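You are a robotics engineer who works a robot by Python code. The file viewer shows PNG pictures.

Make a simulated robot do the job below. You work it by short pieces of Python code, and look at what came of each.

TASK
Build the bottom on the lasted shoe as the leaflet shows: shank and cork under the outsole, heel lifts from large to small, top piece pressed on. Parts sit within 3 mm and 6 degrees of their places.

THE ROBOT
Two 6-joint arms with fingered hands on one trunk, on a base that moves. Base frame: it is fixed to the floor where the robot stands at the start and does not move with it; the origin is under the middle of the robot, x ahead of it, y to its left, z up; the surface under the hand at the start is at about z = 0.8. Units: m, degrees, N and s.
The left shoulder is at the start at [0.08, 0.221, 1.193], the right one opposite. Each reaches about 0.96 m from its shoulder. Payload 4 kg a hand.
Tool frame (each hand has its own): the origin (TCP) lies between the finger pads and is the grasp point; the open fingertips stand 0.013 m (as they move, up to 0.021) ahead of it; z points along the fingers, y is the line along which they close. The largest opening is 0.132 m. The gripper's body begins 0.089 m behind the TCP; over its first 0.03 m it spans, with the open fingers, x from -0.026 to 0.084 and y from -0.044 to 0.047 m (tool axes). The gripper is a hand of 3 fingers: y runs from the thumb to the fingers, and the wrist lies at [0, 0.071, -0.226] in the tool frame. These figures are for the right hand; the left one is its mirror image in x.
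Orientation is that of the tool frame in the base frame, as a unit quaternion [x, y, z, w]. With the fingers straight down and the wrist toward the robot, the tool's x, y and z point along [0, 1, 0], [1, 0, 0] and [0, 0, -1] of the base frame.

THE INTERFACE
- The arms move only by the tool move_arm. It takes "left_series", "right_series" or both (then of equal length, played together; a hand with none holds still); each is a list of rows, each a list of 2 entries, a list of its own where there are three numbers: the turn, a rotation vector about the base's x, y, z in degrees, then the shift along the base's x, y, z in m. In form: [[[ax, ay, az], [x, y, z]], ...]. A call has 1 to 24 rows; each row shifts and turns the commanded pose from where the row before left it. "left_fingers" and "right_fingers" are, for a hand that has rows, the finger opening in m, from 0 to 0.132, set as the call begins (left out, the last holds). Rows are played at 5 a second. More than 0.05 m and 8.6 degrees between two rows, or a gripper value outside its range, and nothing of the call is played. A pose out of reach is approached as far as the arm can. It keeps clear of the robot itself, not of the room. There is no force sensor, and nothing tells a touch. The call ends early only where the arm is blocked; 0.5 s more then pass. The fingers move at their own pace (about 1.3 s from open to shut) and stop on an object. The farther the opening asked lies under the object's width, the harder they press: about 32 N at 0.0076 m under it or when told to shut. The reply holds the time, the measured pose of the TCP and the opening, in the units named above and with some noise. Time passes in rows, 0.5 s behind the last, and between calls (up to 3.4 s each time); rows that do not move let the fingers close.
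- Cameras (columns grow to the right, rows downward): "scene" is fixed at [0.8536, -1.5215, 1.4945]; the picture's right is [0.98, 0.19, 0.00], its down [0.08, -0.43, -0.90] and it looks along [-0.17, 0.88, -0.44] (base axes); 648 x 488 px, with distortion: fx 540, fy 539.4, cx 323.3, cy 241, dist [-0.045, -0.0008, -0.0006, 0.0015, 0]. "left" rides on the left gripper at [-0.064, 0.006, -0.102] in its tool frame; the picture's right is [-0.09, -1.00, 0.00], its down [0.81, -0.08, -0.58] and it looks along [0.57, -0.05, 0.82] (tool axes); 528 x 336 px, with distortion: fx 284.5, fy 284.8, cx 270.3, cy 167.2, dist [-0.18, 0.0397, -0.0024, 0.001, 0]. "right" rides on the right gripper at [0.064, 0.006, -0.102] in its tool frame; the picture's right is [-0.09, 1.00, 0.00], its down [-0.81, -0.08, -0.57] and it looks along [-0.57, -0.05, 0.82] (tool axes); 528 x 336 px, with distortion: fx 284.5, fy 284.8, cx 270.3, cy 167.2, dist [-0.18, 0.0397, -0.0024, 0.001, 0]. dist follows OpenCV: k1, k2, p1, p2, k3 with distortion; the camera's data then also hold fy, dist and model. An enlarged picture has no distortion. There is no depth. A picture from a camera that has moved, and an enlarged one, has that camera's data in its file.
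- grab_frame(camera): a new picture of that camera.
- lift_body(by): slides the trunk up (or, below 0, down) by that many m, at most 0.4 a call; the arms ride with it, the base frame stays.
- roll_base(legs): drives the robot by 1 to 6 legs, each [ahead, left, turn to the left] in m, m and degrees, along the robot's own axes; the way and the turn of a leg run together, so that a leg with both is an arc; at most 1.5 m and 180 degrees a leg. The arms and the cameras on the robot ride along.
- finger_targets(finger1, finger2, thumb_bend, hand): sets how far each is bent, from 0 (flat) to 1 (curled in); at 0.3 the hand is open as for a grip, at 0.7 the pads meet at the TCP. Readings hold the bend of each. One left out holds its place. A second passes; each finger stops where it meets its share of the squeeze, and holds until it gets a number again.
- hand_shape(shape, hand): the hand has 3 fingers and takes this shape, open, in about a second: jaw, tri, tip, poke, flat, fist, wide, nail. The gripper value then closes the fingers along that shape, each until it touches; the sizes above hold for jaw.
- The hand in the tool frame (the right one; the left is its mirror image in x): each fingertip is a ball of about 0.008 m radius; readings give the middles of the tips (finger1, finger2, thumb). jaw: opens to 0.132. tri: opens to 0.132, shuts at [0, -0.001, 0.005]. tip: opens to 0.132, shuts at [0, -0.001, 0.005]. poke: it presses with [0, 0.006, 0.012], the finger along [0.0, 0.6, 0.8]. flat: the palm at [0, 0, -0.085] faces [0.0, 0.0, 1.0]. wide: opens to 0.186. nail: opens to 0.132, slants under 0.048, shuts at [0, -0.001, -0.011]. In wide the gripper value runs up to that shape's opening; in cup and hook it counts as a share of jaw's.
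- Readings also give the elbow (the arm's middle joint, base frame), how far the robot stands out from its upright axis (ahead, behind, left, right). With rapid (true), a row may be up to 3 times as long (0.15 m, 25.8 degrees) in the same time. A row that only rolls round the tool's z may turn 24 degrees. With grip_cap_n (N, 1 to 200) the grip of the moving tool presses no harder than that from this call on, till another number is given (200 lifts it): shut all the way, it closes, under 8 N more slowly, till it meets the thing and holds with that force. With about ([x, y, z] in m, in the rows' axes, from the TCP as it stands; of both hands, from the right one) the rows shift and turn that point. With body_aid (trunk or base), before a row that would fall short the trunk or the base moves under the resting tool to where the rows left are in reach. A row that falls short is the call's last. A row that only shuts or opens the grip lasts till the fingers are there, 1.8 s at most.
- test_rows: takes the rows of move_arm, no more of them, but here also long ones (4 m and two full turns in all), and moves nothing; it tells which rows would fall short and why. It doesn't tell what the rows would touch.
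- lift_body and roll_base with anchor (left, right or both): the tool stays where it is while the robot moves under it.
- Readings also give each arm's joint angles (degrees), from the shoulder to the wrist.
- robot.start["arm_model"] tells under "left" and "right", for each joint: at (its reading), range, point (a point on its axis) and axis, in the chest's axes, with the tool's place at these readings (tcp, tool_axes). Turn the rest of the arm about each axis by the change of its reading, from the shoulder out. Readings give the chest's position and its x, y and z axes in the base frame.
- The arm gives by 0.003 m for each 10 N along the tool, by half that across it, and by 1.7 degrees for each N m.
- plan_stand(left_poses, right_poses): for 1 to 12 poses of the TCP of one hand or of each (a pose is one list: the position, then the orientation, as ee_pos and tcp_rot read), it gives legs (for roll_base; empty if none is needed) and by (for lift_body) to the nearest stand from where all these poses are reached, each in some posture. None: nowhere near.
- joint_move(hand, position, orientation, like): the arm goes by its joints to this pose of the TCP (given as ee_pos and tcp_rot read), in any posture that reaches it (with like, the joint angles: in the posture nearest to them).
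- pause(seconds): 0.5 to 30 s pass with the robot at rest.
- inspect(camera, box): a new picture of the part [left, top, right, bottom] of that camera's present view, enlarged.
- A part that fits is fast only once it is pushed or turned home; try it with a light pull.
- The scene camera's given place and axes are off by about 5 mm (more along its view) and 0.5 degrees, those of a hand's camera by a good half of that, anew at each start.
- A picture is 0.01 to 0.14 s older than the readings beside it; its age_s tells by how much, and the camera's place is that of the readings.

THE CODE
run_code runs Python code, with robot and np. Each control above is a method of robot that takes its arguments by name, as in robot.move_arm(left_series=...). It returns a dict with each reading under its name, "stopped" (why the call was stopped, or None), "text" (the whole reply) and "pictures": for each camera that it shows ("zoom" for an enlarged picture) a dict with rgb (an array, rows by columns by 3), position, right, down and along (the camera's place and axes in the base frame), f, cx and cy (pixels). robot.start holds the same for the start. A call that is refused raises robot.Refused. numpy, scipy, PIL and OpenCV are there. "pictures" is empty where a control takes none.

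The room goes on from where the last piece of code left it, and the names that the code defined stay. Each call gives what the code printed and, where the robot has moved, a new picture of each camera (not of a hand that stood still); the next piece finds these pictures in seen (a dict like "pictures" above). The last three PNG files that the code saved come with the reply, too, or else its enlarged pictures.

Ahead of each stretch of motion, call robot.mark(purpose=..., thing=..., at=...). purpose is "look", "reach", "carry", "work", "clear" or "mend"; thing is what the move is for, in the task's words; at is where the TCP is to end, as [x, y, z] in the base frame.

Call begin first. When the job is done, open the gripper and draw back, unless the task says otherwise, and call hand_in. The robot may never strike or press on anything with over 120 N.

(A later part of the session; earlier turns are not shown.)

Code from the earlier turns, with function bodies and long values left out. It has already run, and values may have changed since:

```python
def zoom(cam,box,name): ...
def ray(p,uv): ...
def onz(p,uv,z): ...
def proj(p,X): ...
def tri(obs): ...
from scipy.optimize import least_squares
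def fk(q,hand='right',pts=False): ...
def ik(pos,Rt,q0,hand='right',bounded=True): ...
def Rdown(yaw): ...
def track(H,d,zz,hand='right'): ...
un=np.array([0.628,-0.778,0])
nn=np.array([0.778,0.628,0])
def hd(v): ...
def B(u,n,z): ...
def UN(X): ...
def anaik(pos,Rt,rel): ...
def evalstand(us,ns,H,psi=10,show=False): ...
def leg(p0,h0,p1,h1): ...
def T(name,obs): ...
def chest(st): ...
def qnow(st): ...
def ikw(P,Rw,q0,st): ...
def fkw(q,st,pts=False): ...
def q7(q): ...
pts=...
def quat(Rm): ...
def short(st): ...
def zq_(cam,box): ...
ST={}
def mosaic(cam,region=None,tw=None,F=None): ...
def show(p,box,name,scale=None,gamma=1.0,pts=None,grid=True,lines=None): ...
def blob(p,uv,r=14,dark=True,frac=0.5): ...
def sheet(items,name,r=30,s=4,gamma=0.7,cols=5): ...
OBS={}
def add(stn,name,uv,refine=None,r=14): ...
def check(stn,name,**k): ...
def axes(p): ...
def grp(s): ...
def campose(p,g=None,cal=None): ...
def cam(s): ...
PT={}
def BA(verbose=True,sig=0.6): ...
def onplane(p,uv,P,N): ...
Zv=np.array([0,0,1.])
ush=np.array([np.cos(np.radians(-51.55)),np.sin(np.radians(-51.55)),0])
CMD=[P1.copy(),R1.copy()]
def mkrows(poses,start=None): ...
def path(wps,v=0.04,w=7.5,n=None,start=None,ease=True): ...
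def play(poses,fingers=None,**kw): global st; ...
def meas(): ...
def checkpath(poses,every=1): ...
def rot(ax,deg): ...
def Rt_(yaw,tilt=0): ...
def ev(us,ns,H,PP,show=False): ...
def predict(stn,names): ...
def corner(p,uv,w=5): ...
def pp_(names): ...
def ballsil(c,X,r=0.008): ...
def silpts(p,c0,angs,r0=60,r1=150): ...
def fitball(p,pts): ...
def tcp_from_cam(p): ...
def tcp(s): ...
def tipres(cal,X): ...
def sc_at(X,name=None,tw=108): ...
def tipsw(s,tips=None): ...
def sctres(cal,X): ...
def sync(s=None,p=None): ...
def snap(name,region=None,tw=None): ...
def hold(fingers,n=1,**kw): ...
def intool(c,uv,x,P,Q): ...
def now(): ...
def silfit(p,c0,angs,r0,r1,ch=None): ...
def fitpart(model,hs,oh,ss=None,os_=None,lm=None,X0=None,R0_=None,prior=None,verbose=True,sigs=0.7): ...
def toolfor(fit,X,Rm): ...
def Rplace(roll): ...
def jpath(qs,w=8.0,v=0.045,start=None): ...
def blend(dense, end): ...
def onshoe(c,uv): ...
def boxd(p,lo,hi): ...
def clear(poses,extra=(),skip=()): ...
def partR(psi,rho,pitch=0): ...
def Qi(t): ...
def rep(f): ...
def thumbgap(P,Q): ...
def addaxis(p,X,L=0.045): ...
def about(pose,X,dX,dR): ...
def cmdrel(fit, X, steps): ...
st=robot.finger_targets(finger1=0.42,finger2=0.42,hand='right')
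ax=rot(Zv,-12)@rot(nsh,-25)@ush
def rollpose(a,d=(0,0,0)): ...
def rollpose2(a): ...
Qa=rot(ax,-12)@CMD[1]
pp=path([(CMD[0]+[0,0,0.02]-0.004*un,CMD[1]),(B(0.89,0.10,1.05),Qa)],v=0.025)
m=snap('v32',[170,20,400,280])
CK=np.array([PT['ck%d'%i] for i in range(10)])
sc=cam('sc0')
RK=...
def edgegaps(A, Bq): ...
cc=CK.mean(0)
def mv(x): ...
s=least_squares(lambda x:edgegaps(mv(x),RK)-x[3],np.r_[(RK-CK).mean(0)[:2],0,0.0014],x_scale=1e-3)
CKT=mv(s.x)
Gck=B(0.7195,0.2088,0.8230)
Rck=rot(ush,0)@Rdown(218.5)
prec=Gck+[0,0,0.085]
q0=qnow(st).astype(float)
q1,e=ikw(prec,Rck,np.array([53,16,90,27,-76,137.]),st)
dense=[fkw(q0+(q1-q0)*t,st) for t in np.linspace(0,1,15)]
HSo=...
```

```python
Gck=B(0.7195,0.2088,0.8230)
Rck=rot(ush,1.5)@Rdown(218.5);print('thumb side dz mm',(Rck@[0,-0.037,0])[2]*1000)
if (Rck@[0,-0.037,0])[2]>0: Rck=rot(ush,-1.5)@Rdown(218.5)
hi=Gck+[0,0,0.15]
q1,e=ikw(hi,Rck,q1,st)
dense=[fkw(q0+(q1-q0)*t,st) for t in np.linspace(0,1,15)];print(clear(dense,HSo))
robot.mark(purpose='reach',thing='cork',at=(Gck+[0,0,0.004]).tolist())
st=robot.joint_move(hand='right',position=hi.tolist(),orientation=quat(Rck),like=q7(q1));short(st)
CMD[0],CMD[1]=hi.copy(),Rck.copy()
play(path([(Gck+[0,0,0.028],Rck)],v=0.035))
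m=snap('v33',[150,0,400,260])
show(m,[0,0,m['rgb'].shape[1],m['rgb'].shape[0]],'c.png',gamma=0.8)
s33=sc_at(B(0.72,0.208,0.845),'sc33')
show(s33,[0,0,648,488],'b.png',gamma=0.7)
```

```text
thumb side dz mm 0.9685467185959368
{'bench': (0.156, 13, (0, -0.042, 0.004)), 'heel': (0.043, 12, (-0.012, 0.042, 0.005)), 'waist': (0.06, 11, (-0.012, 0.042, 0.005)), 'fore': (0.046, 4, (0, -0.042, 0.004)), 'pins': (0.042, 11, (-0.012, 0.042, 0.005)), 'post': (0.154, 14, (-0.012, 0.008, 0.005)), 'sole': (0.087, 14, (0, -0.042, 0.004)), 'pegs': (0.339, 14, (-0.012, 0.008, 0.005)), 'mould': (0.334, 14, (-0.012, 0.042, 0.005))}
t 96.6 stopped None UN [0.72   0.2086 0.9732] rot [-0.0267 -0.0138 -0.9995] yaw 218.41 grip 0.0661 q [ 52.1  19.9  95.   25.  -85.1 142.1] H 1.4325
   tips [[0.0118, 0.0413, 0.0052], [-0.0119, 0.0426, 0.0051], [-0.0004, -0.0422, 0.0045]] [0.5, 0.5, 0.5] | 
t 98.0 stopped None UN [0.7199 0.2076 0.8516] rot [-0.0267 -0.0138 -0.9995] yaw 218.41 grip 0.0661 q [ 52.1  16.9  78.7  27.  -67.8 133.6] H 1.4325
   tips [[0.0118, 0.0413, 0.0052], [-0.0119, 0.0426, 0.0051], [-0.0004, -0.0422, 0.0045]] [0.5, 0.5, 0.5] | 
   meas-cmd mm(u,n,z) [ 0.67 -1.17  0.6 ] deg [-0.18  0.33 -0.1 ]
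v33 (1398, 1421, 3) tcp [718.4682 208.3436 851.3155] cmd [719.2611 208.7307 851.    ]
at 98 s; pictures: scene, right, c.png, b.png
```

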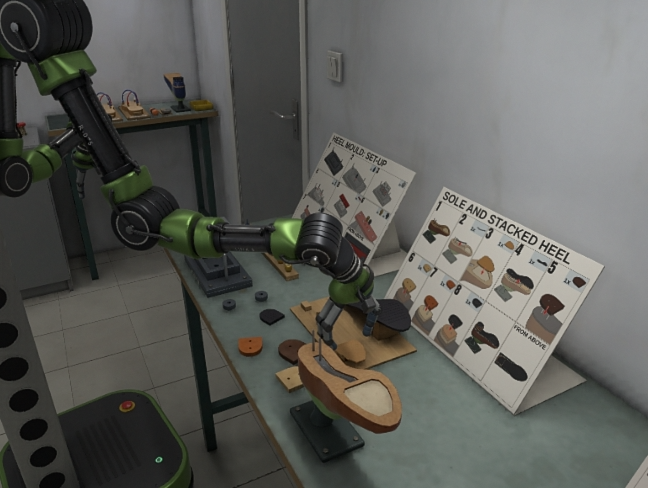

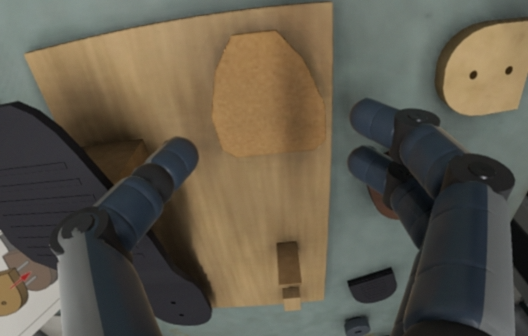

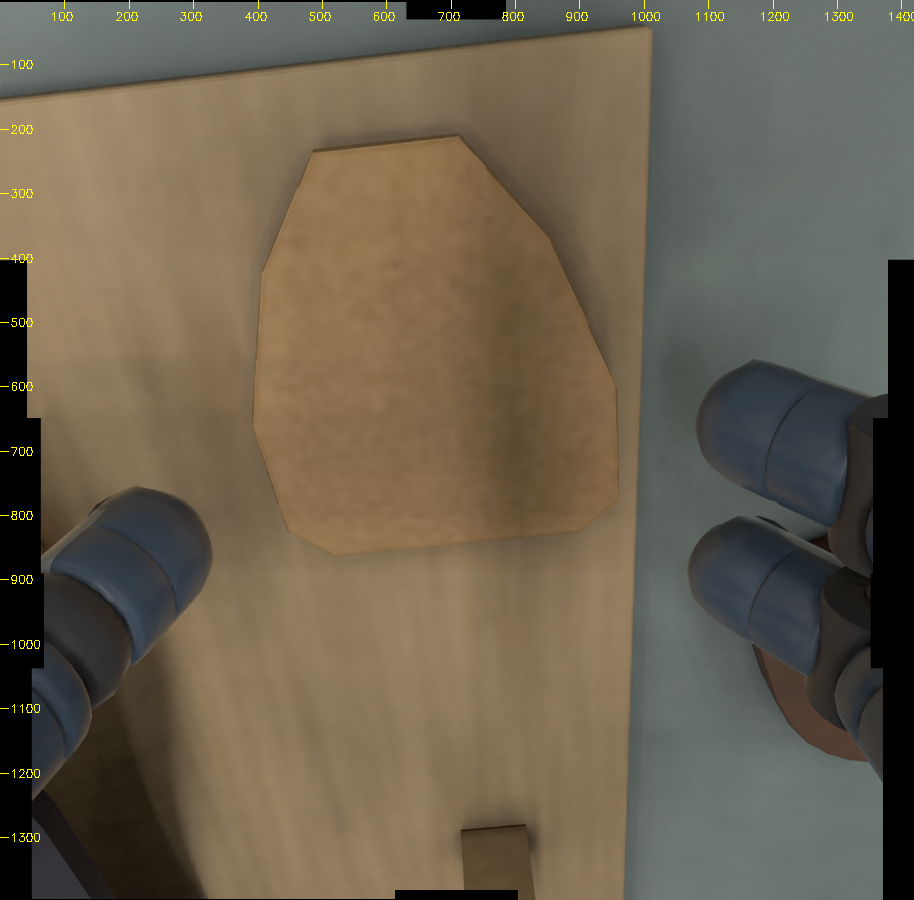

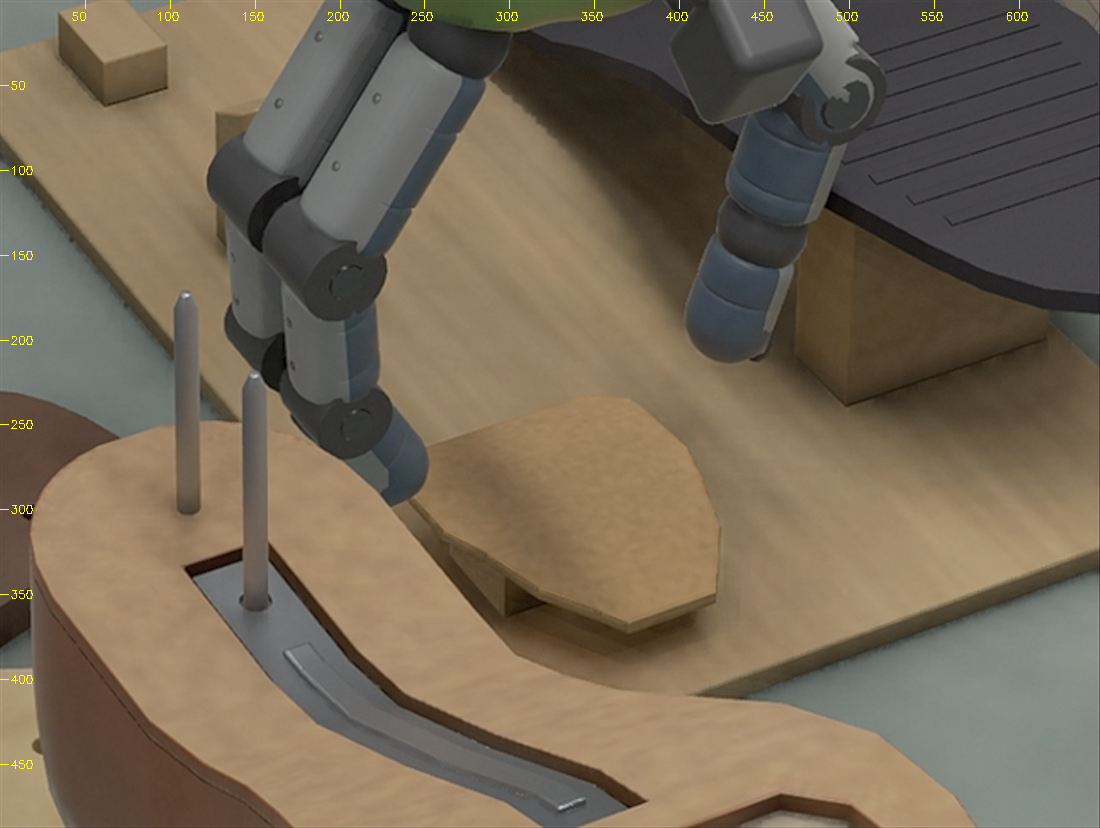

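```python
for i,uv in enumerate([(486.4,237.8),(713,213.7),(853,370),(955.7,598),(960,774),(901,825),(519,862.5),(449,823.6),(393,663.6),(407,422.7)]): add('v33','ck%d'%i,uv)
add('v33','bdB',(1011.7,45))
check('v33','a.png',r=24,s=4,cols=6,gamma=0.9)
m=ST['v33'];cc_,Rc_=campose(m,None);Pn,Qn=tcp_from_cam(m);s33=cam('sc33')
def ballray(m,c0,angs):
    s=silpts(m,c0,angs,55,150);c,ang,e=fitball(m,s);return [m['cx']+m['f']*c[0]/c[2],m['cy']+m['f']*c[1]/c[2]],ang,e
bt=ballray(m,(235,855),np.arange(-85,35,5));b1=ballray(m,(1180,660),np.arange(125,245,5));b2=ballray(m,(1160,895),np.arange(125,245,5));print(bt,b1,b2)
st_=silfit(s33,(429,186),np.arange(80,200,6),19,33);ft=least_squares(lambda c:np.linalg.norm(st_-c[:2],axis=1)-c[2],[429,186,26]).x
s1_=silfit(s33,(229,274),np.arange(-50,70,6),16,30);f1=least_squares(lambda c:np.linalg.norm(s1_-c[:2],axis=1)-c[2],[229,274,23]).x;print(ft,f1)
c=cam('v33')
for nm,a,b in [('thumb',bt[0],ft[:2]),('f1',b1[0],f1[:2])]:
    X,e=tri([(c,a),(s33,b)]);print(nm,UN(X)*1000,Qn.T@(X-Pn)*1000,np.array(e)*1000)
for nm,a,xx in [('thumb',bt[0],0),('f1',b1[0],0.012),('f2',b2[0],-0.012)]: print(nm,intool(c,a,xx,Pn,Qn))
```

```text
([np.float64(225.9314197472675), np.float64(859.3022685674164)], np.float64(0.06759497093286768), np.float64(0.6817557539795679)) ([np.float64(1157.205026676487), np.float64(653.5382677019111)], np.float64(0.04762192588739686), np.float64(4.571895387816957)) ([np.float64(1119.3480788455881), np.float64(899.2197379012563)], np.float64(0.032817994013031114), np.float64(5.817113052358291))
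[430.0077 187.208   26.3413] [227.4122 272.7324  24.8755]
thumb [719.328  250.6127 846.1978] [  0.5123 -42.4175   3.8325] [0.4488 0.4488]
f1 [729.1487 168.0097 846.185 ] [11.0833 40.0707  6.2686] [0.6211 0.6211]
thumb [  0.     -42.2421   4.3255]
f1 [12.     39.4606  5.6133]
f2 [-12.      38.1717   4.742 ]
at 98 s; pictures: a.png
```

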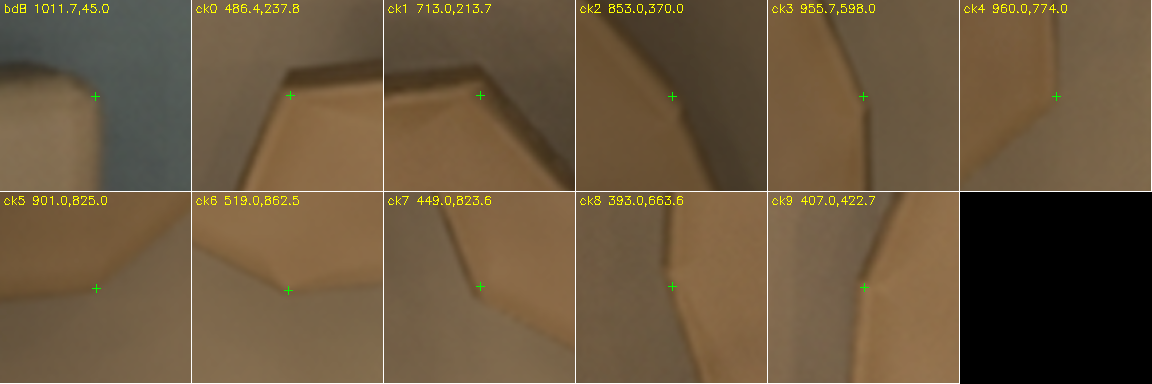

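```python
import inspect as _ins
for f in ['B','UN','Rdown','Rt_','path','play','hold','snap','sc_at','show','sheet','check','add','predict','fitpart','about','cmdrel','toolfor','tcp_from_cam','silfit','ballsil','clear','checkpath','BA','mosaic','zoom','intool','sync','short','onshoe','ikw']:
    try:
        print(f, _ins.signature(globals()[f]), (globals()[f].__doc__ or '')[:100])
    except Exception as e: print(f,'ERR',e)
print(short(st))
print(list(ST.keys())[-6:])
```

```text
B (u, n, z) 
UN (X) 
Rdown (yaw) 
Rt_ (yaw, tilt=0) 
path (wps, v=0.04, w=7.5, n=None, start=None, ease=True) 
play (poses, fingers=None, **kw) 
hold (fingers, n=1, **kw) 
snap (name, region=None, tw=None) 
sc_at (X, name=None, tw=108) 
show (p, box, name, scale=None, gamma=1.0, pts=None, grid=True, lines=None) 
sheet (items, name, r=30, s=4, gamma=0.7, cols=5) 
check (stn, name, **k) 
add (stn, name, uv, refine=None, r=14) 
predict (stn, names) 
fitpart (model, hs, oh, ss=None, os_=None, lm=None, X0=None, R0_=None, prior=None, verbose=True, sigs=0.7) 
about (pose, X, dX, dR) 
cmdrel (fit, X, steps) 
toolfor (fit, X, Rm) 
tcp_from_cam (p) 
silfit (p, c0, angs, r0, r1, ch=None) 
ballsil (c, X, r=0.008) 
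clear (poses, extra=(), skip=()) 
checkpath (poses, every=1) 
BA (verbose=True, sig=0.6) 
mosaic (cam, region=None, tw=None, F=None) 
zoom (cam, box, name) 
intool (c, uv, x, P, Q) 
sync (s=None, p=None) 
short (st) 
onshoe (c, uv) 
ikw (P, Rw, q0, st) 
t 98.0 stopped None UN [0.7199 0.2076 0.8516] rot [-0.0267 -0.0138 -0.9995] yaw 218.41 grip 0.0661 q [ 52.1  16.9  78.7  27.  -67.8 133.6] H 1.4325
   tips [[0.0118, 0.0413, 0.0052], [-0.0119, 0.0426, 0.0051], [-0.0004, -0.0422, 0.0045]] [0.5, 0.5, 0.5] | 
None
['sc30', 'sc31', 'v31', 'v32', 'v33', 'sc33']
at 98 s; pictures: none, as the robot has not moved
```

```python
print(type(ST['v33']), ST['v33'].keys() if isinstance(ST['v33'],dict) else '')
print({k:v for k,v in OBS.get('v33',{}).items()} if isinstance(OBS,dict) else type(OBS))
p=ST['v33'] if 'rgb' in ST['v33'] else None
print(p['rgb'].shape if p is not None else None)
import PIL.Image as Im
Im.fromarray(p['rgb']).save('v33.png')
```

```text
<class 'dict'> dict_keys(['rgb', 'position', 'right', 'down', 'along', 'f', 'cx', 'cy', 'cam', 'ntiles', 'ee', 'tcp', 'st'])
{}
(1398, 1421, 3)
at 98 s; pictures: v33.png
```

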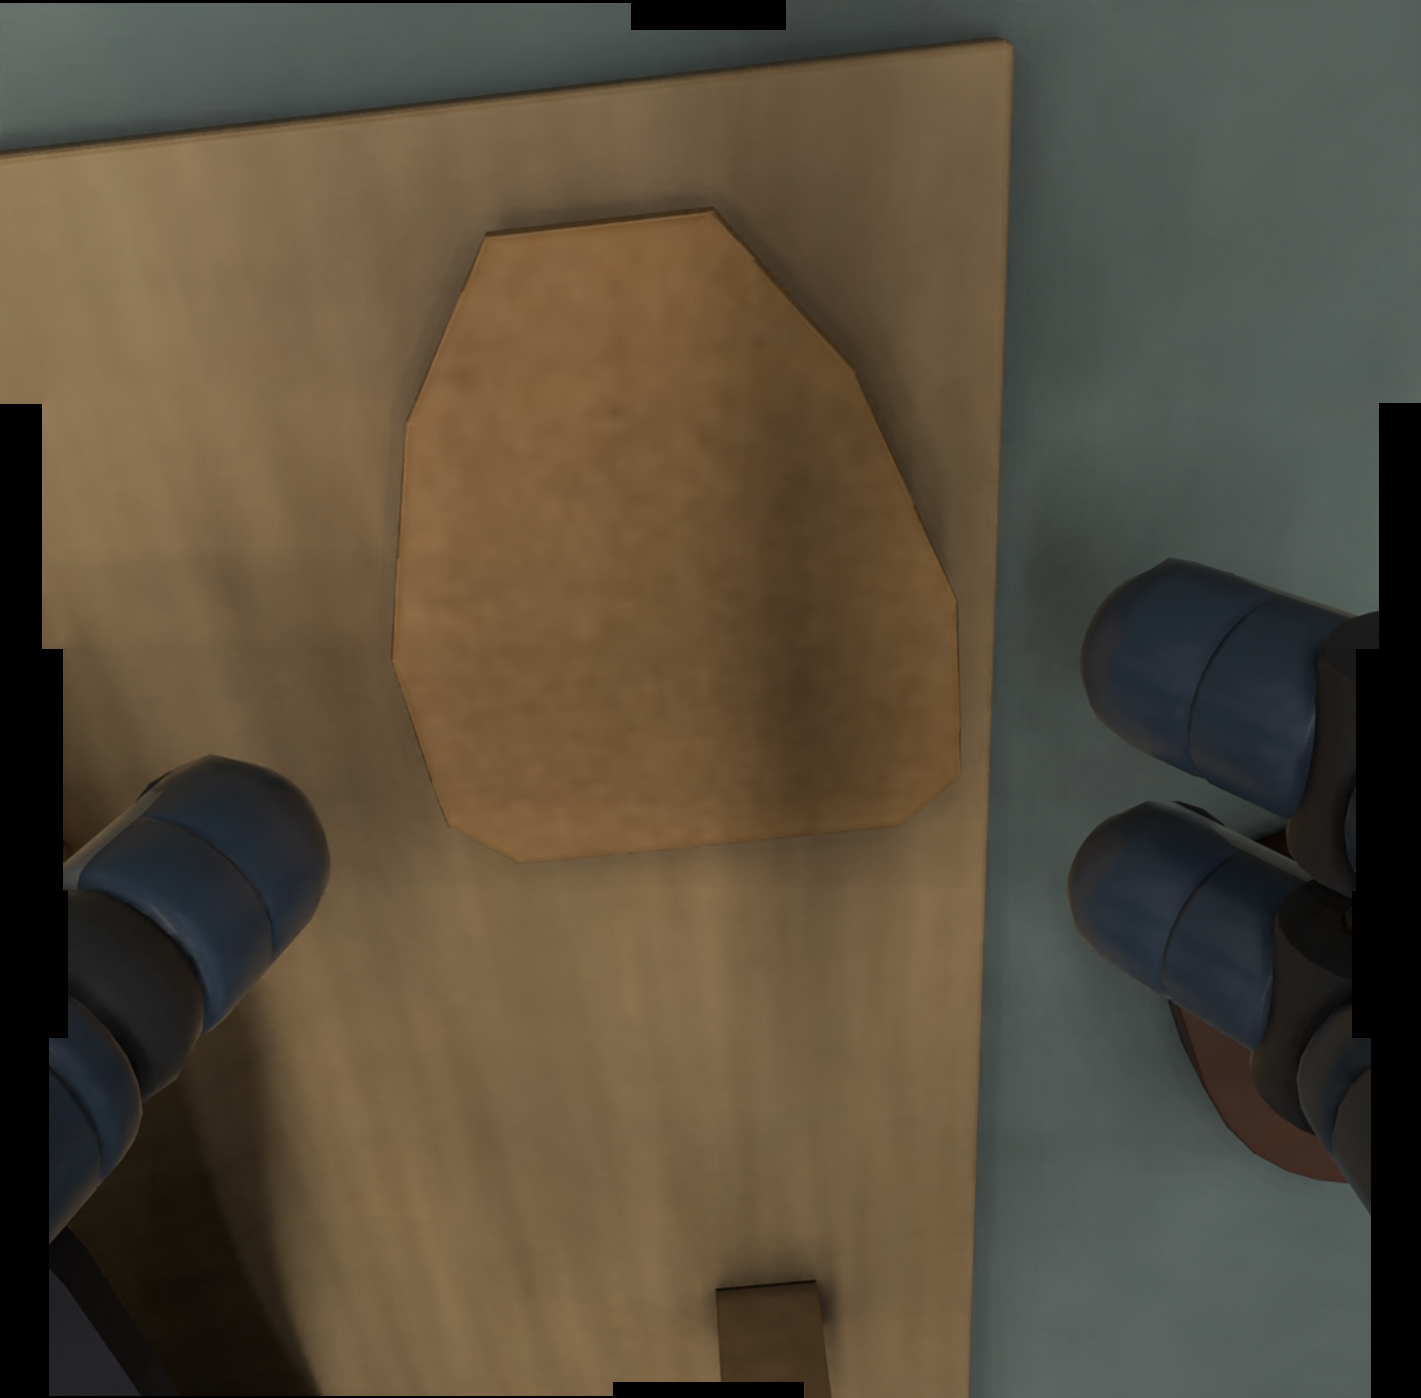

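```python
print(type(OBS), len(OBS))
if isinstance(OBS,dict):
    print([ (k,v) for k,v in OBS.items() if 'v33' in k])
else:
    print([o for o in OBS if o[0]=='v33'])
p=ST['sc33']; print(p['rgb'].shape)
Im.fromarray(p['rgb']).resize((1200,int(1200*p['rgb'].shape[0]/p['rgb'].shape[1])),Im.LANCZOS).save('sc33.png')
```

```text
<class 'dict'> 55
[]
(488, 648, 3)
at 98 s; pictures: sc33.png
```

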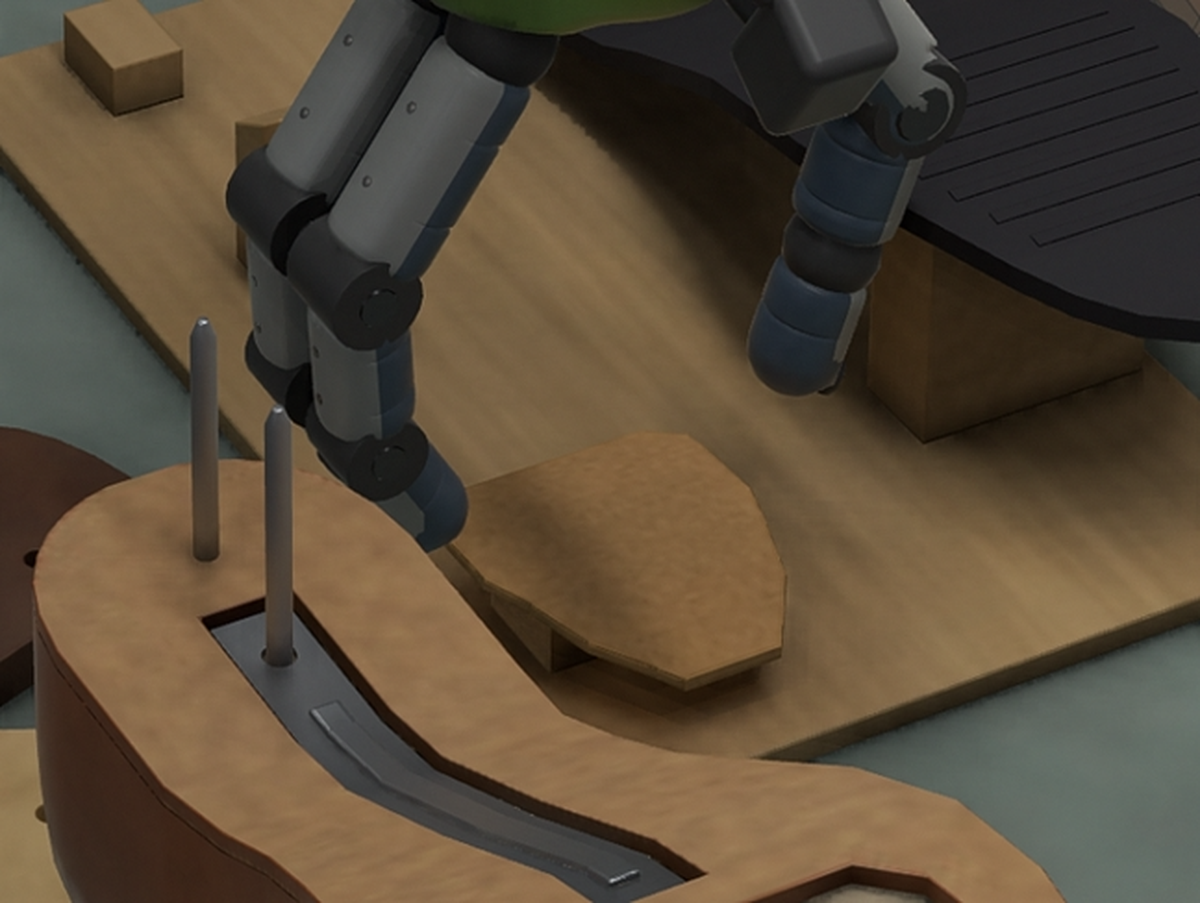

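```python
for k,uv in dict(ck2=(854.5,372),ck3=(956,600),ck8=(392.5,660),ck9=(407,421),bdB=(1012.5,42)).items():
    OBS[k]['v33']=np.array(uv,float)
p=ST['v33']
show(p,(440,180,760,290),'a.png',scale=4,gamma=0.8,pts=[OBS['ck0']['v33'],OBS['ck1']['v33']])
show(p,(370,600,570,890),'b.png',scale=4,gamma=0.8,pts=[OBS['ck8']['v33'],OBS['ck7']['v33'],OBS['ck6']['v33']])
```

```text
at 98 s; pictures: a.png, b.png
```

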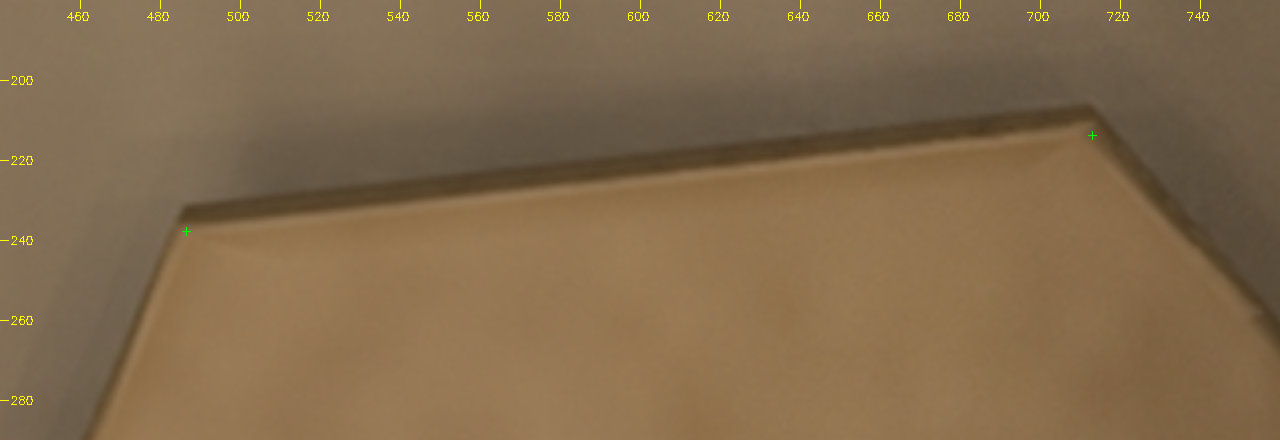

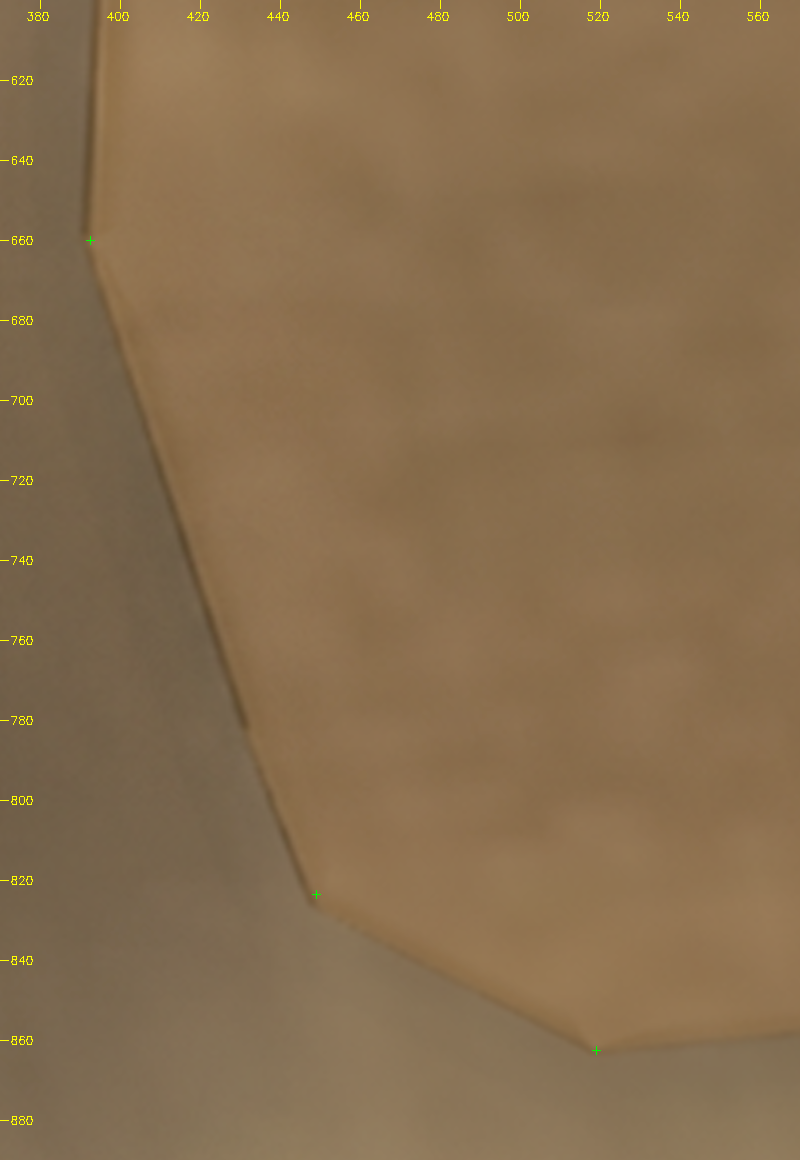

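```python
OBS['ck0']['v33']=np.array([485.5,236.]);OBS['ck1']['v33']=np.array([713,211.]);OBS['ck7']['v33']=np.array([448,825.5])
BA()
for i in range(10): print(i,np.round(UN(PT['ck%d'%i])*1000,1))
print(tcp('v33'))
print(np.round(UN(CMD[0])*1000,1))
```

```text
cost 55.1 n 216
mount [-0.78 -0.5   0.43  0.02 -0.03 -0.09] +- [0.26 0.27 0.32 0.07 0.06 0.07]
scene [ 2.16 -3.21 -2.96 -0.51  0.    0.12] +- [1.   1.1  1.33 0.06 0.06 0.08]
  v0 [-0.01 -0.27  0.1  -0.11 -0.02 -0.06]
  v1 [-0.15  0.3  -0.07  0.12  0.05  0.  ]
  v2 [ 0.43 -0.13 -0.14  0.03  0.03 -0.09]
  v26 [-0.27 -0.08  1.07 -0.   -0.02 -0.02]
  v3 [ 0.07 -0.47 -0.29  0.03 -0.04  0.1 ]
  v32 [-0.54 -0.12 -0.18 -0.03  0.05  0.03]
  v33 [ 0.5   0.13 -0.36 -0.07 -0.01  0.07]
  v4 [ 0.06  0.18  0.03  0.05 -0.09 -0.05]
  v5 [ 0.34  0.08 -0.29 -0.01 -0.06  0.04]
  v7 [-0.01  0.21 -0.37  0.01  0.06  0.01]
  v8 [-0.48  0.12  0.65  0.01  0.06 -0.01]
   sc0 40 rms 0.5 worst ck6 1.1
   sc8 4 rms 0.3 worst s2Ha 0.5
   v0 6 rms 0.28 worst topB 0.4
   v1a 4 rms 0.4 worst slTb 0.7
   v1b 3 rms 0.44 worst tanA 0.6
   v2 38 rms 0.58 worst shHa 1.2
   v26 3 rms 0.28 worst slTb 0.3
   v3 26 rms 0.47 worst shHb 0.8
   v32 9 rms 0.37 worst rk7 0.7
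   v33 11 rms 0.61 worst ck3 0.9
   v4 10 rms 0.49 worst shH 1.3
   v5 4 rms 0.51 worst bdC 0.6
   v7 16 rms 0.38 worst slTa 0.7
   v8 4 rms 0.29 worst bdC 0.5
0 [763.  221.6 819.3]
1 [762.9 201.9 819.5]
2 [749.  190.5 822. ]
3 [727.2 181.5 824.1]
4 [707.3 180.8 824. ]
5 [701.7 187.  823.8]
6 [701.9 228.7 823.7]
7 [707.7 235.3 824.1]
8 [727.3 236.8 824.9]
9 [749.1 231.  822.3]
(array([ 0.7355, -0.6521,  0.851 ]), array([[ 0.622 , -0.7825, -0.0278],
       [-0.783 , -0.6218, -0.0146],
       [-0.0059,  0.0309, -0.9995]]))
[719.3 208.7 851. ]
at 98 s; pictures: none, as the robot has not moved
```

```python
P0,R0=tcp('v33')
print(np.round(UN(P0)*1000,2))
Gt=B(0.7176,0.2087,0.8273)
dP=Gt-P0
Rck2=rot(ush,0.8)@CMD[1]
tgt=[CMD[0]+dP,Rck2]
robot.mark(purpose="reach",thing="cork",at=[float(x) for x in np.round(Gt,4)])
ps=path([tgt],v=0.010)
print(len(ps))
play(ps)
print(short(st))
snap('v34'); sc_at(B(0.725,0.208,0.825),'sc34')
Im.fromarray(ST['v34']['rgb']).save('a.png')
p=ST['sc34'];Im.fromarray(p['rgb']).resize((1296,976),Im.LANCZOS).save('b.png')
```

```text
[718.68 208.81 850.95]
4
t 99.3 stopped None UN [0.7178 0.2072 0.826 ] rot [-0.015  -0.0127 -0.9998] yaw 218.41 grip 0.0661 q [ 52.1  16.5  75.   28.3 -63.6 131. ] H 1.4325
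   tips [[0.0118, 0.0413, 0.0052], [-0.0119, 0.0426, 0.0051], [-0.0004, -0.0422, 0.0045]] [0.5, 0.5, 0.5] | 
   meas-cmd mm(u,n,z) [-0.11 -1.35 -1.35] deg [-0.43 -0.03 -0.09]
t 99.3 stopped None UN [0.7178 0.2072 0.826 ] rot [-0.015  -0.0127 -0.9998] yaw 218.41 grip 0.0661 q [ 52.1  16.5  75.   28.3 -63.6 131. ] H 1.4325
   tips [[0.0118, 0.0413, 0.0052], [-0.0119, 0.0426, 0.0051], [-0.0004, -0.0422, 0.0045]] [0.5, 0.5, 0.5] | 
None
v34 (2080, 3276, 3) tcp [717.2653 207.8448 826.2835] cmd [717.9411 208.5482 827.3454]
at 99 s; pictures: scene, right, b.png
```

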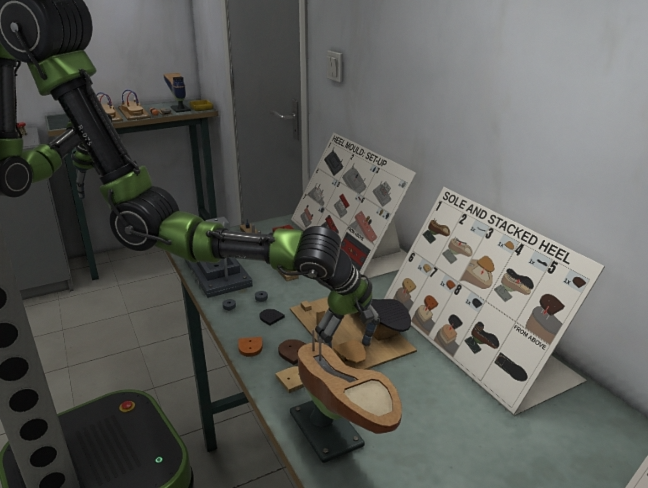

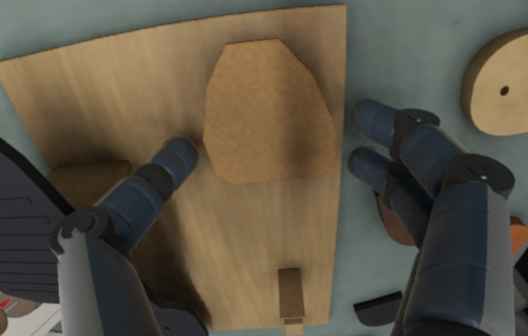

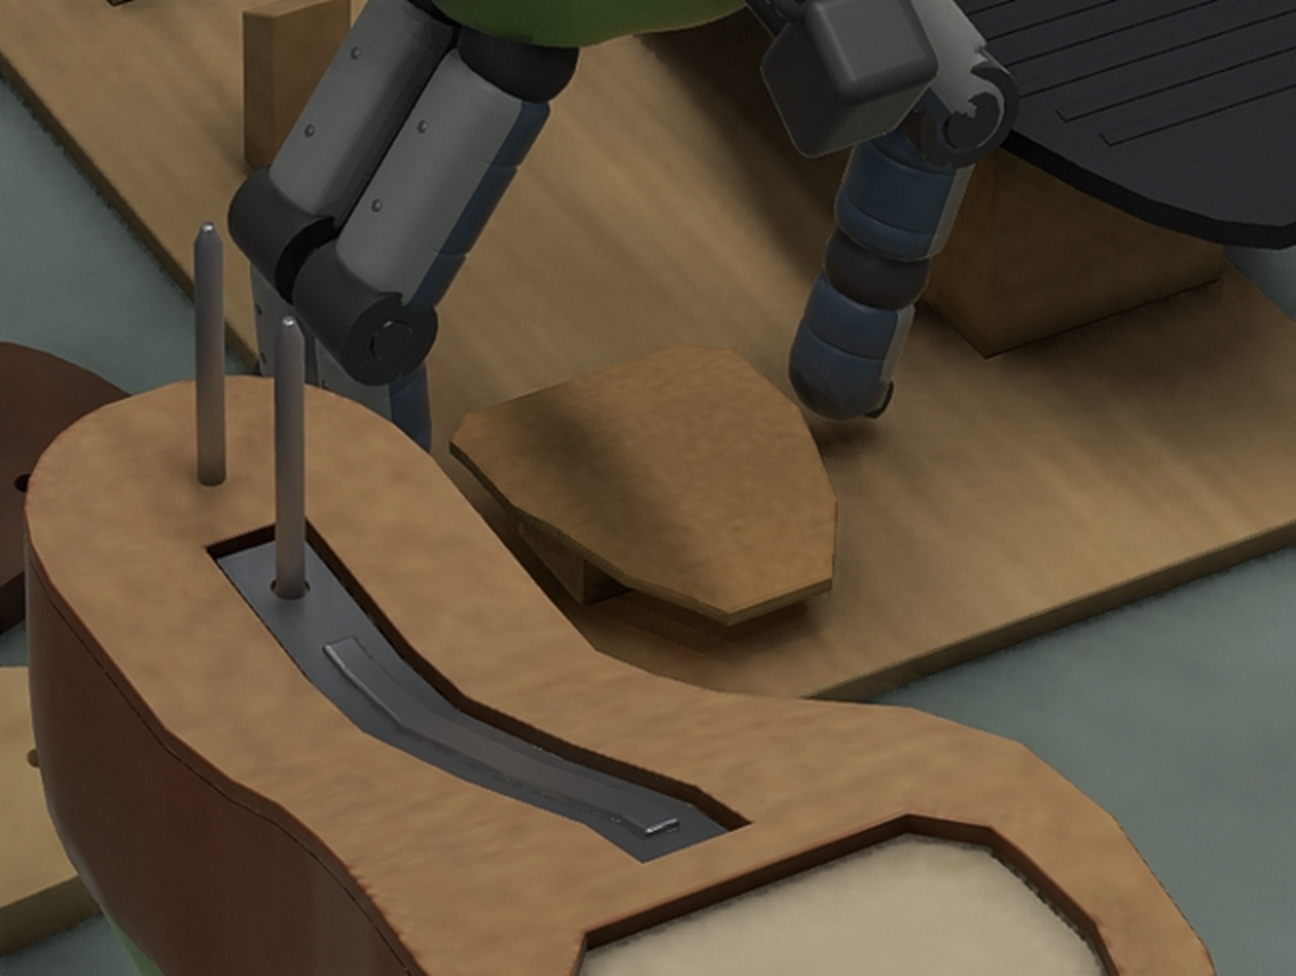

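```python
names=['ck%d'%i for i in range(10)]+['bdB']
pr=predict('v34',names)
print(pr)
p=ST['v34']
show(p,(1100,0,2500,1300),'a.png',scale=1,gamma=0.8,pts=list(pr.values()) if isinstance(pr,dict) else pr)
```

```text
{'ck0': array([1440.5985,  391.2923]), 'ck1': array([1714.7474,  362.4792]), 'ck2': array([1884.4936,  552.7502]), 'ck3': array([2002.2418,  816.3554]), 'ck4': array([2003.7031, 1012.6086]), 'ck5': array([1934.232 , 1067.5535]), 'ck6': array([1489.9629, 1106.2286]), 'ck7': array([1407.1974, 1066.1288]), 'ck8': array([1337.8961,  884.6   ]), 'ck9': array([1349.6282,  610.3469]), 'bdB': array([2076.947 ,  157.3448])}
at 99 s; pictures: a.png
```

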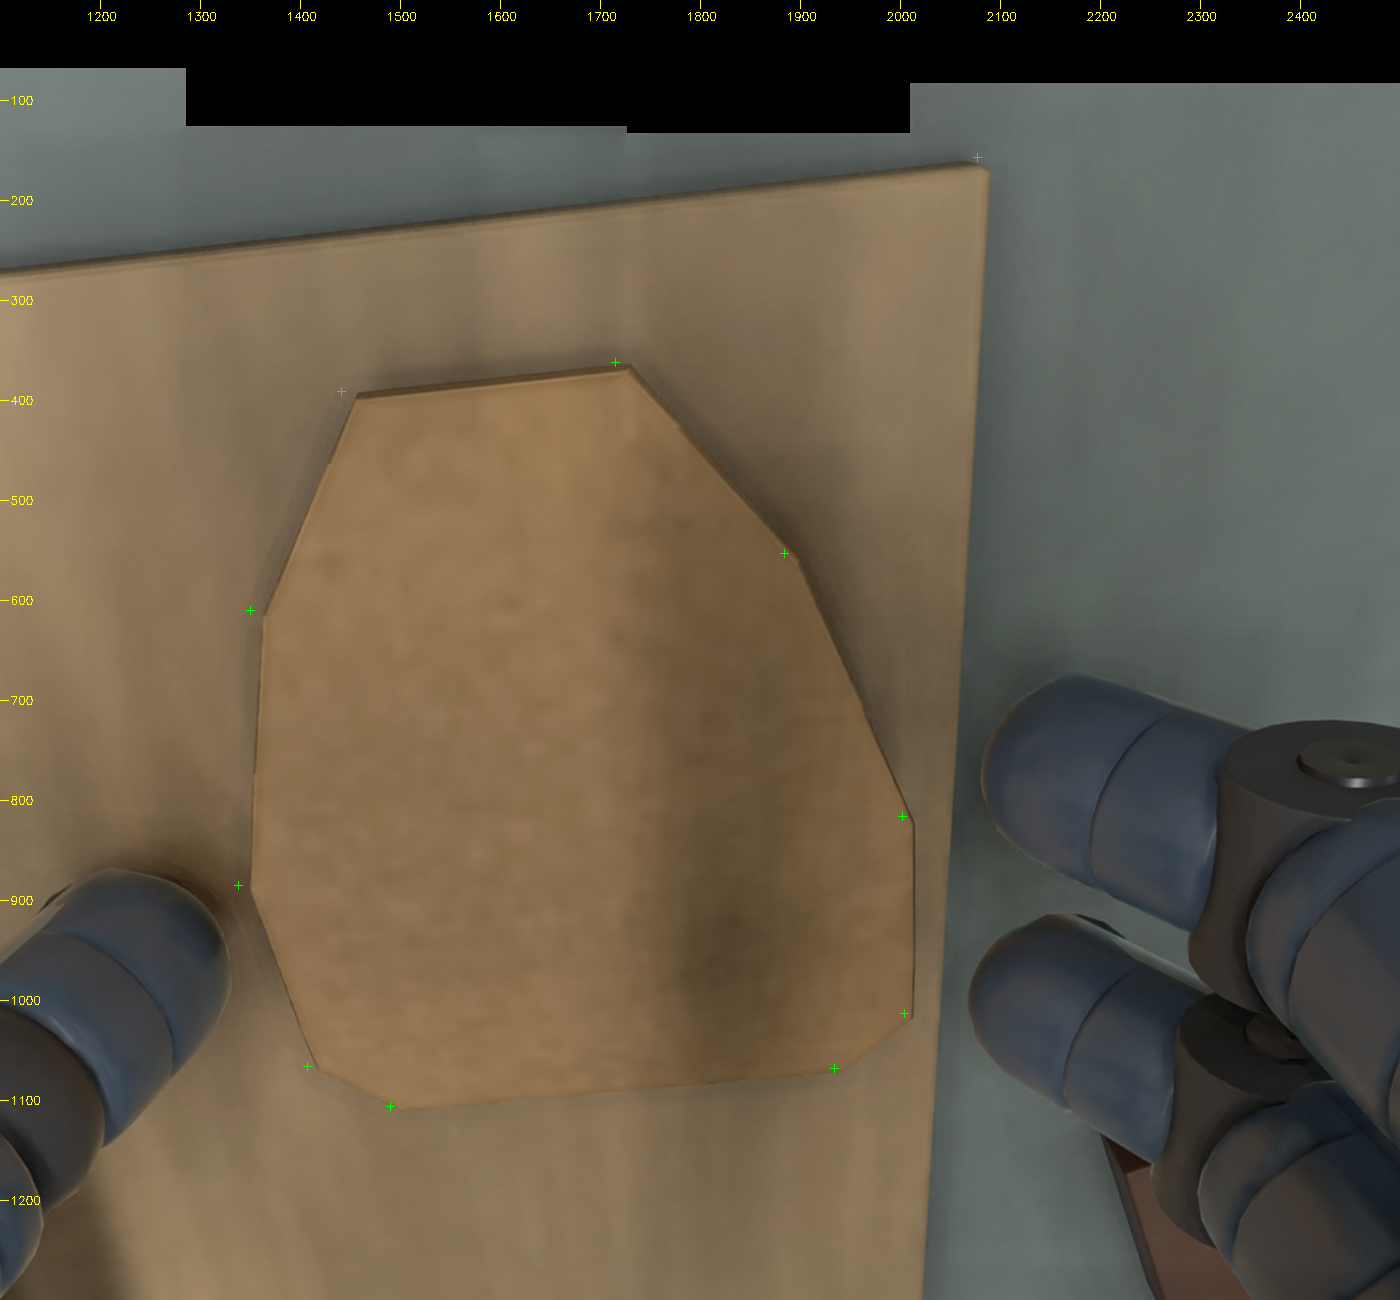

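```python
pk=dict(ck0=(1457,399),ck1=(1729,371),ck2=(1897,560),ck3=(2014,823),ck4=(2013,1018),ck5=(1944,1071),ck6=(1501,1109),ck7=(1419,1069),ck8=(1351,888),ck9=(1364,616),bdB=(2089,168))
for k,v in pk.items(): add('v34',k,v)
check('v34','a.png')
```

```text
at 99 s; pictures: a.png
```

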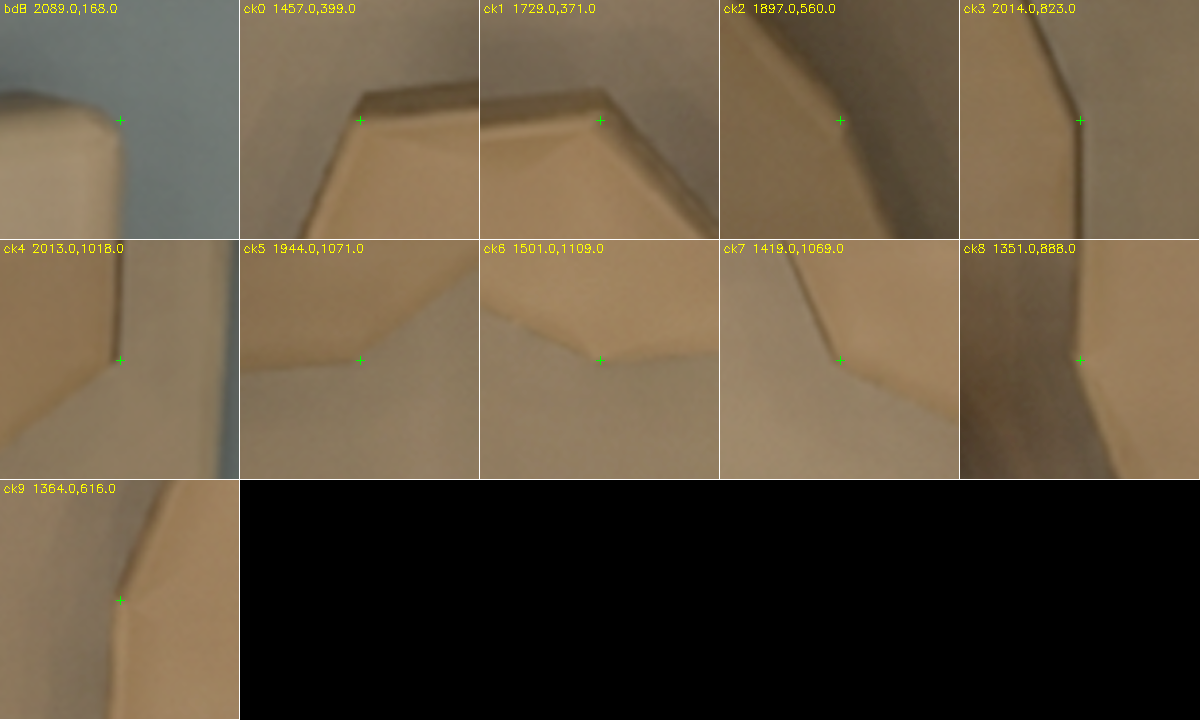

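```python
add('v34','ck2',(1896,559));add('v34','ck3',(2013,823));add('v34','ck4',(2012,1018));add('v34','ck7',(1418,1069.5));add('v34','ck0',(1456.5,398));add('v34','bdB',(2089,165))
BA(verbose=False)
P,R=tcp('v34'); print(np.round(UN(P)*1000,2)); print(R)
for i in range(10): print(i,np.round(UN(PT['ck%d'%i])*1000,1), np.round(R.T@(PT['ck%d'%i]-P)*1000,1))
# thumb ball check in the scene zoom
c=cam('sc34'); 
th=P+R@np.array([-0.0004,-0.0422,0.0042])
print('thumb UN',np.round(UN(th)*1000,1))
pts=[proj(c,PT['ck%d'%i]) for i in range(10)]
sil=ballsil(c,th,0.009)
print(np.array(sil).shape)
show(ST['sc34'],(330,130,490,290),'a.png',scale=7,gamma=0.8,pts=pts+list(np.array(sil)[::3]))
```

```text
[717.78 208.6  826.4 ]
[[ 0.6218 -0.7831 -0.0142]
 [-0.7832 -0.6217 -0.0116]
 [ 0.0002  0.0183 -0.9998]]
0 [762.9 221.4 819.3] [ 45.1 -13.3   6.9]
1 [762.8 201.7 819.6] [45.1  6.4  6.9]
2 [748.9 190.4 822. ] [31.3 17.9  4.7]
3 [727.1 181.4 824.3] [ 9.5 27.1  2.7]
4 [707.2 180.7 824.1] [-10.3  27.9   2.9]
5 [701.7 186.9 823.8] [-15.9  21.8   3. ]
6 [701.8 228.6 823.7] [-16.2 -19.9   2.3]
7 [707.6 235.2 824.2] [-10.4 -26.6   1.7]
8 [727.3 236.6 824.9] [  9.3 -28.1   1. ]
9 [749.  230.9 822.3] [ 31.  -22.6   3.7]
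Traceback (most recent call last):
  File "code97", line 6, in <module>
    c=cam('sc34');
  File "code19", line 19, in cam
    p=ST[s];pos,Rc=campose(p,grp(s));return dict(p,position=pos,right=Rc[:,0],down=Rc[:,1],along=Rc[:,2])
                   ~~~~~~~^^^^^^^^^^
  File "code19", line 13, in campose
    d=cal['scene'];return pos+Rc@d[:3],Rc@R.from_rotvec(d[3:]).as_matrix()
                                          ^^^^^^^^^^^^^
AttributeError: 'numpy.ndarray' object has no attribute 'from_rotvec'
at 99 s; pictures: none, as the robot has not moved
```

```python
from scipy.spatial.transform import Rotation as R
Pq,Qq=tcp('v34')
c=cam('sc34'); 
th=Pq+Qq@np.array([-0.0004,-0.0422,0.0042])
print('thumb UN',np.round(UN(th)*1000,1))
pts=[proj(c,PT['ck%d'%i]) for i in range(10)]
sil=ballsil(c,th,0.009)
print(np.array(sil).shape)
show(ST['sc34'],(330,130,490,290),'a.png',scale=7,gamma=0.8,pts=pts+list(np.array(sil)[::3]))
```

```text
thumb UN [717.7 250.7 821.4]
(60, 2)
Traceback (most recent call last):
  File "code98", line 9, in <module>
    show(ST['sc34'],(330,130,490,290),'a.png',scale=7,gamma=0.8,pts=pts+list(np.array(sil)[::3]))
    ~~~~^^^^^^^^^^^^^^^^^^^^^^^^^^^^^^^^^^^^^^^^^^^^^^^^^^^^^^^^^^^^^^^^^^^^^^^^^^^^^^^^^^^^^^^^^
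  File "code16", line 52, in show
    for q in np.atleast_2d(pts):
             ~~~~~~~~~~~~~^^^^^
ValueError: setting an array element with a sequence. The requested array has an inhomogeneous shape after 1 dimensions. The detected shape was (30,) + inhomogeneous part.
at 99 s; pictures: none, as the robot has not moved
```

```python
pts=np.array([np.ravel(proj(c,PT['ck%d'%i])) for i in range(10)])
show(ST['sc34'],(330,130,490,290),'a.png',scale=7,gamma=0.8,pts=np.vstack([pts,np.array(sil)[::3]]))
```

```text
at 99 s; pictures: a.png
```

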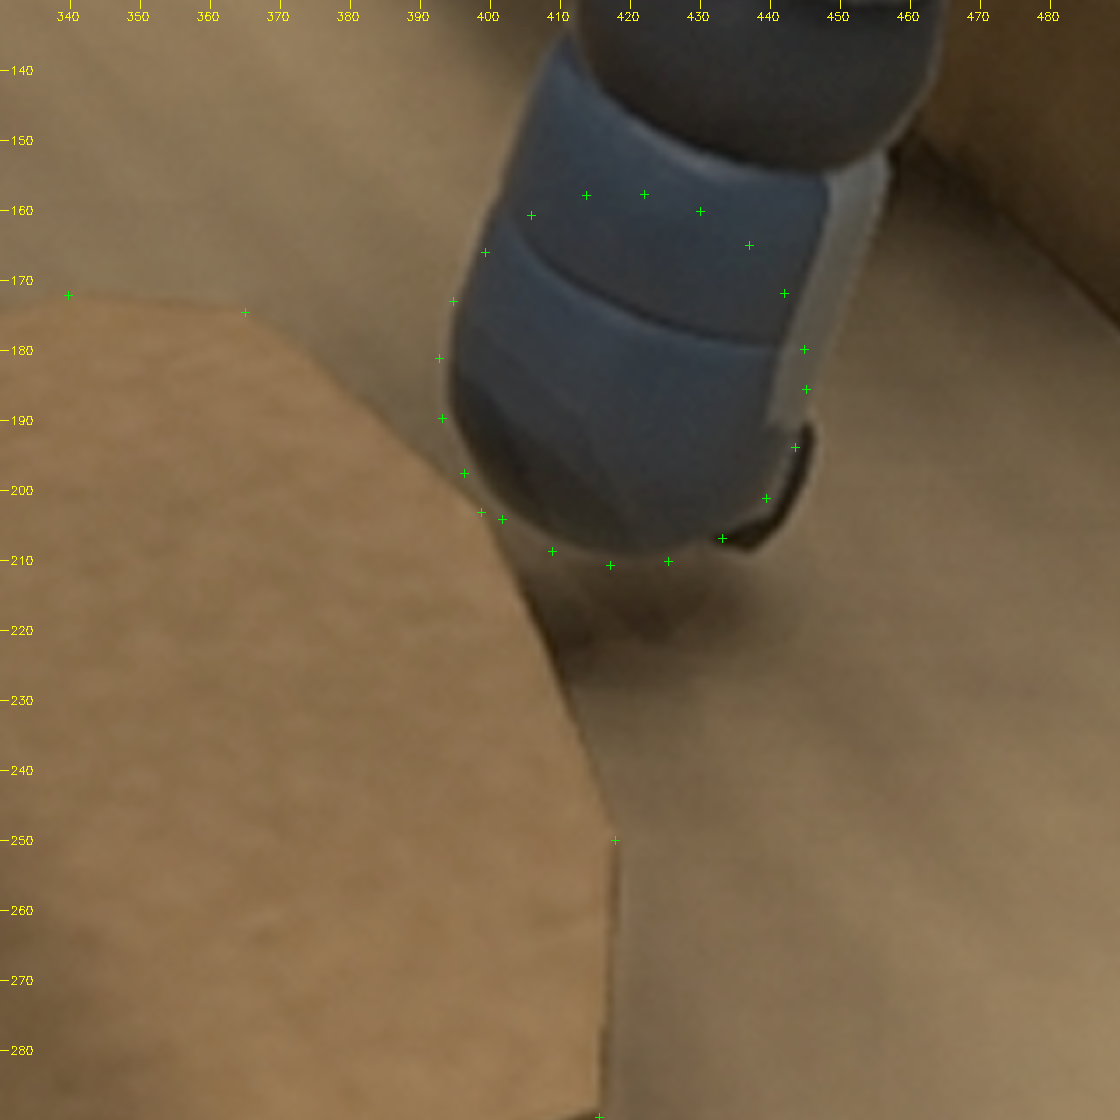

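```python
tgt=[CMD[0]+np.array([0,0,0.0010]),CMD[1]]
robot.mark(purpose="reach",thing="cork",at=[float(x) for x in np.round(tgt[0],4)])
play([tgt,tgt,tgt,tgt],fingers=0.0526,grip_cap_n=2)
snap('v35',(150,10,440,230)); sc_at(B(0.725,0.208,0.825),'sc35')
Im.fromarray(ST['v35']['rgb']).save('a.png')
p=ST['sc35'];Im.fromarray(p['rgb']).resize((1296,976),Im.LANCZOS).save('b.png')
```

```text
t 100.4 stopped None UN [0.7186 0.2081 0.8267] rot [-0.015  -0.0127 -0.9998] yaw 218.41 grip 0.053 q [ 52.1  16.5  75.1  28.2 -63.7 131.1] H 1.4325
   tips [[0.0115, 0.0353, 0.0055], [-0.0126, 0.0353, 0.0055], [0.0001, -0.0355, 0.0041]] [0.54, 0.53, 0.54] | 
   meas-cmd mm(u,n,z) [ 0.65 -0.42 -1.65] deg [-0.43 -0.03 -0.09]
v35 (1216, 1641, 3) tcp [717.3003 208.5395 827.1532] cmd [717.9411 208.5482 828.3454]
at 100 s; pictures: scene, right, a.png, b.png
```

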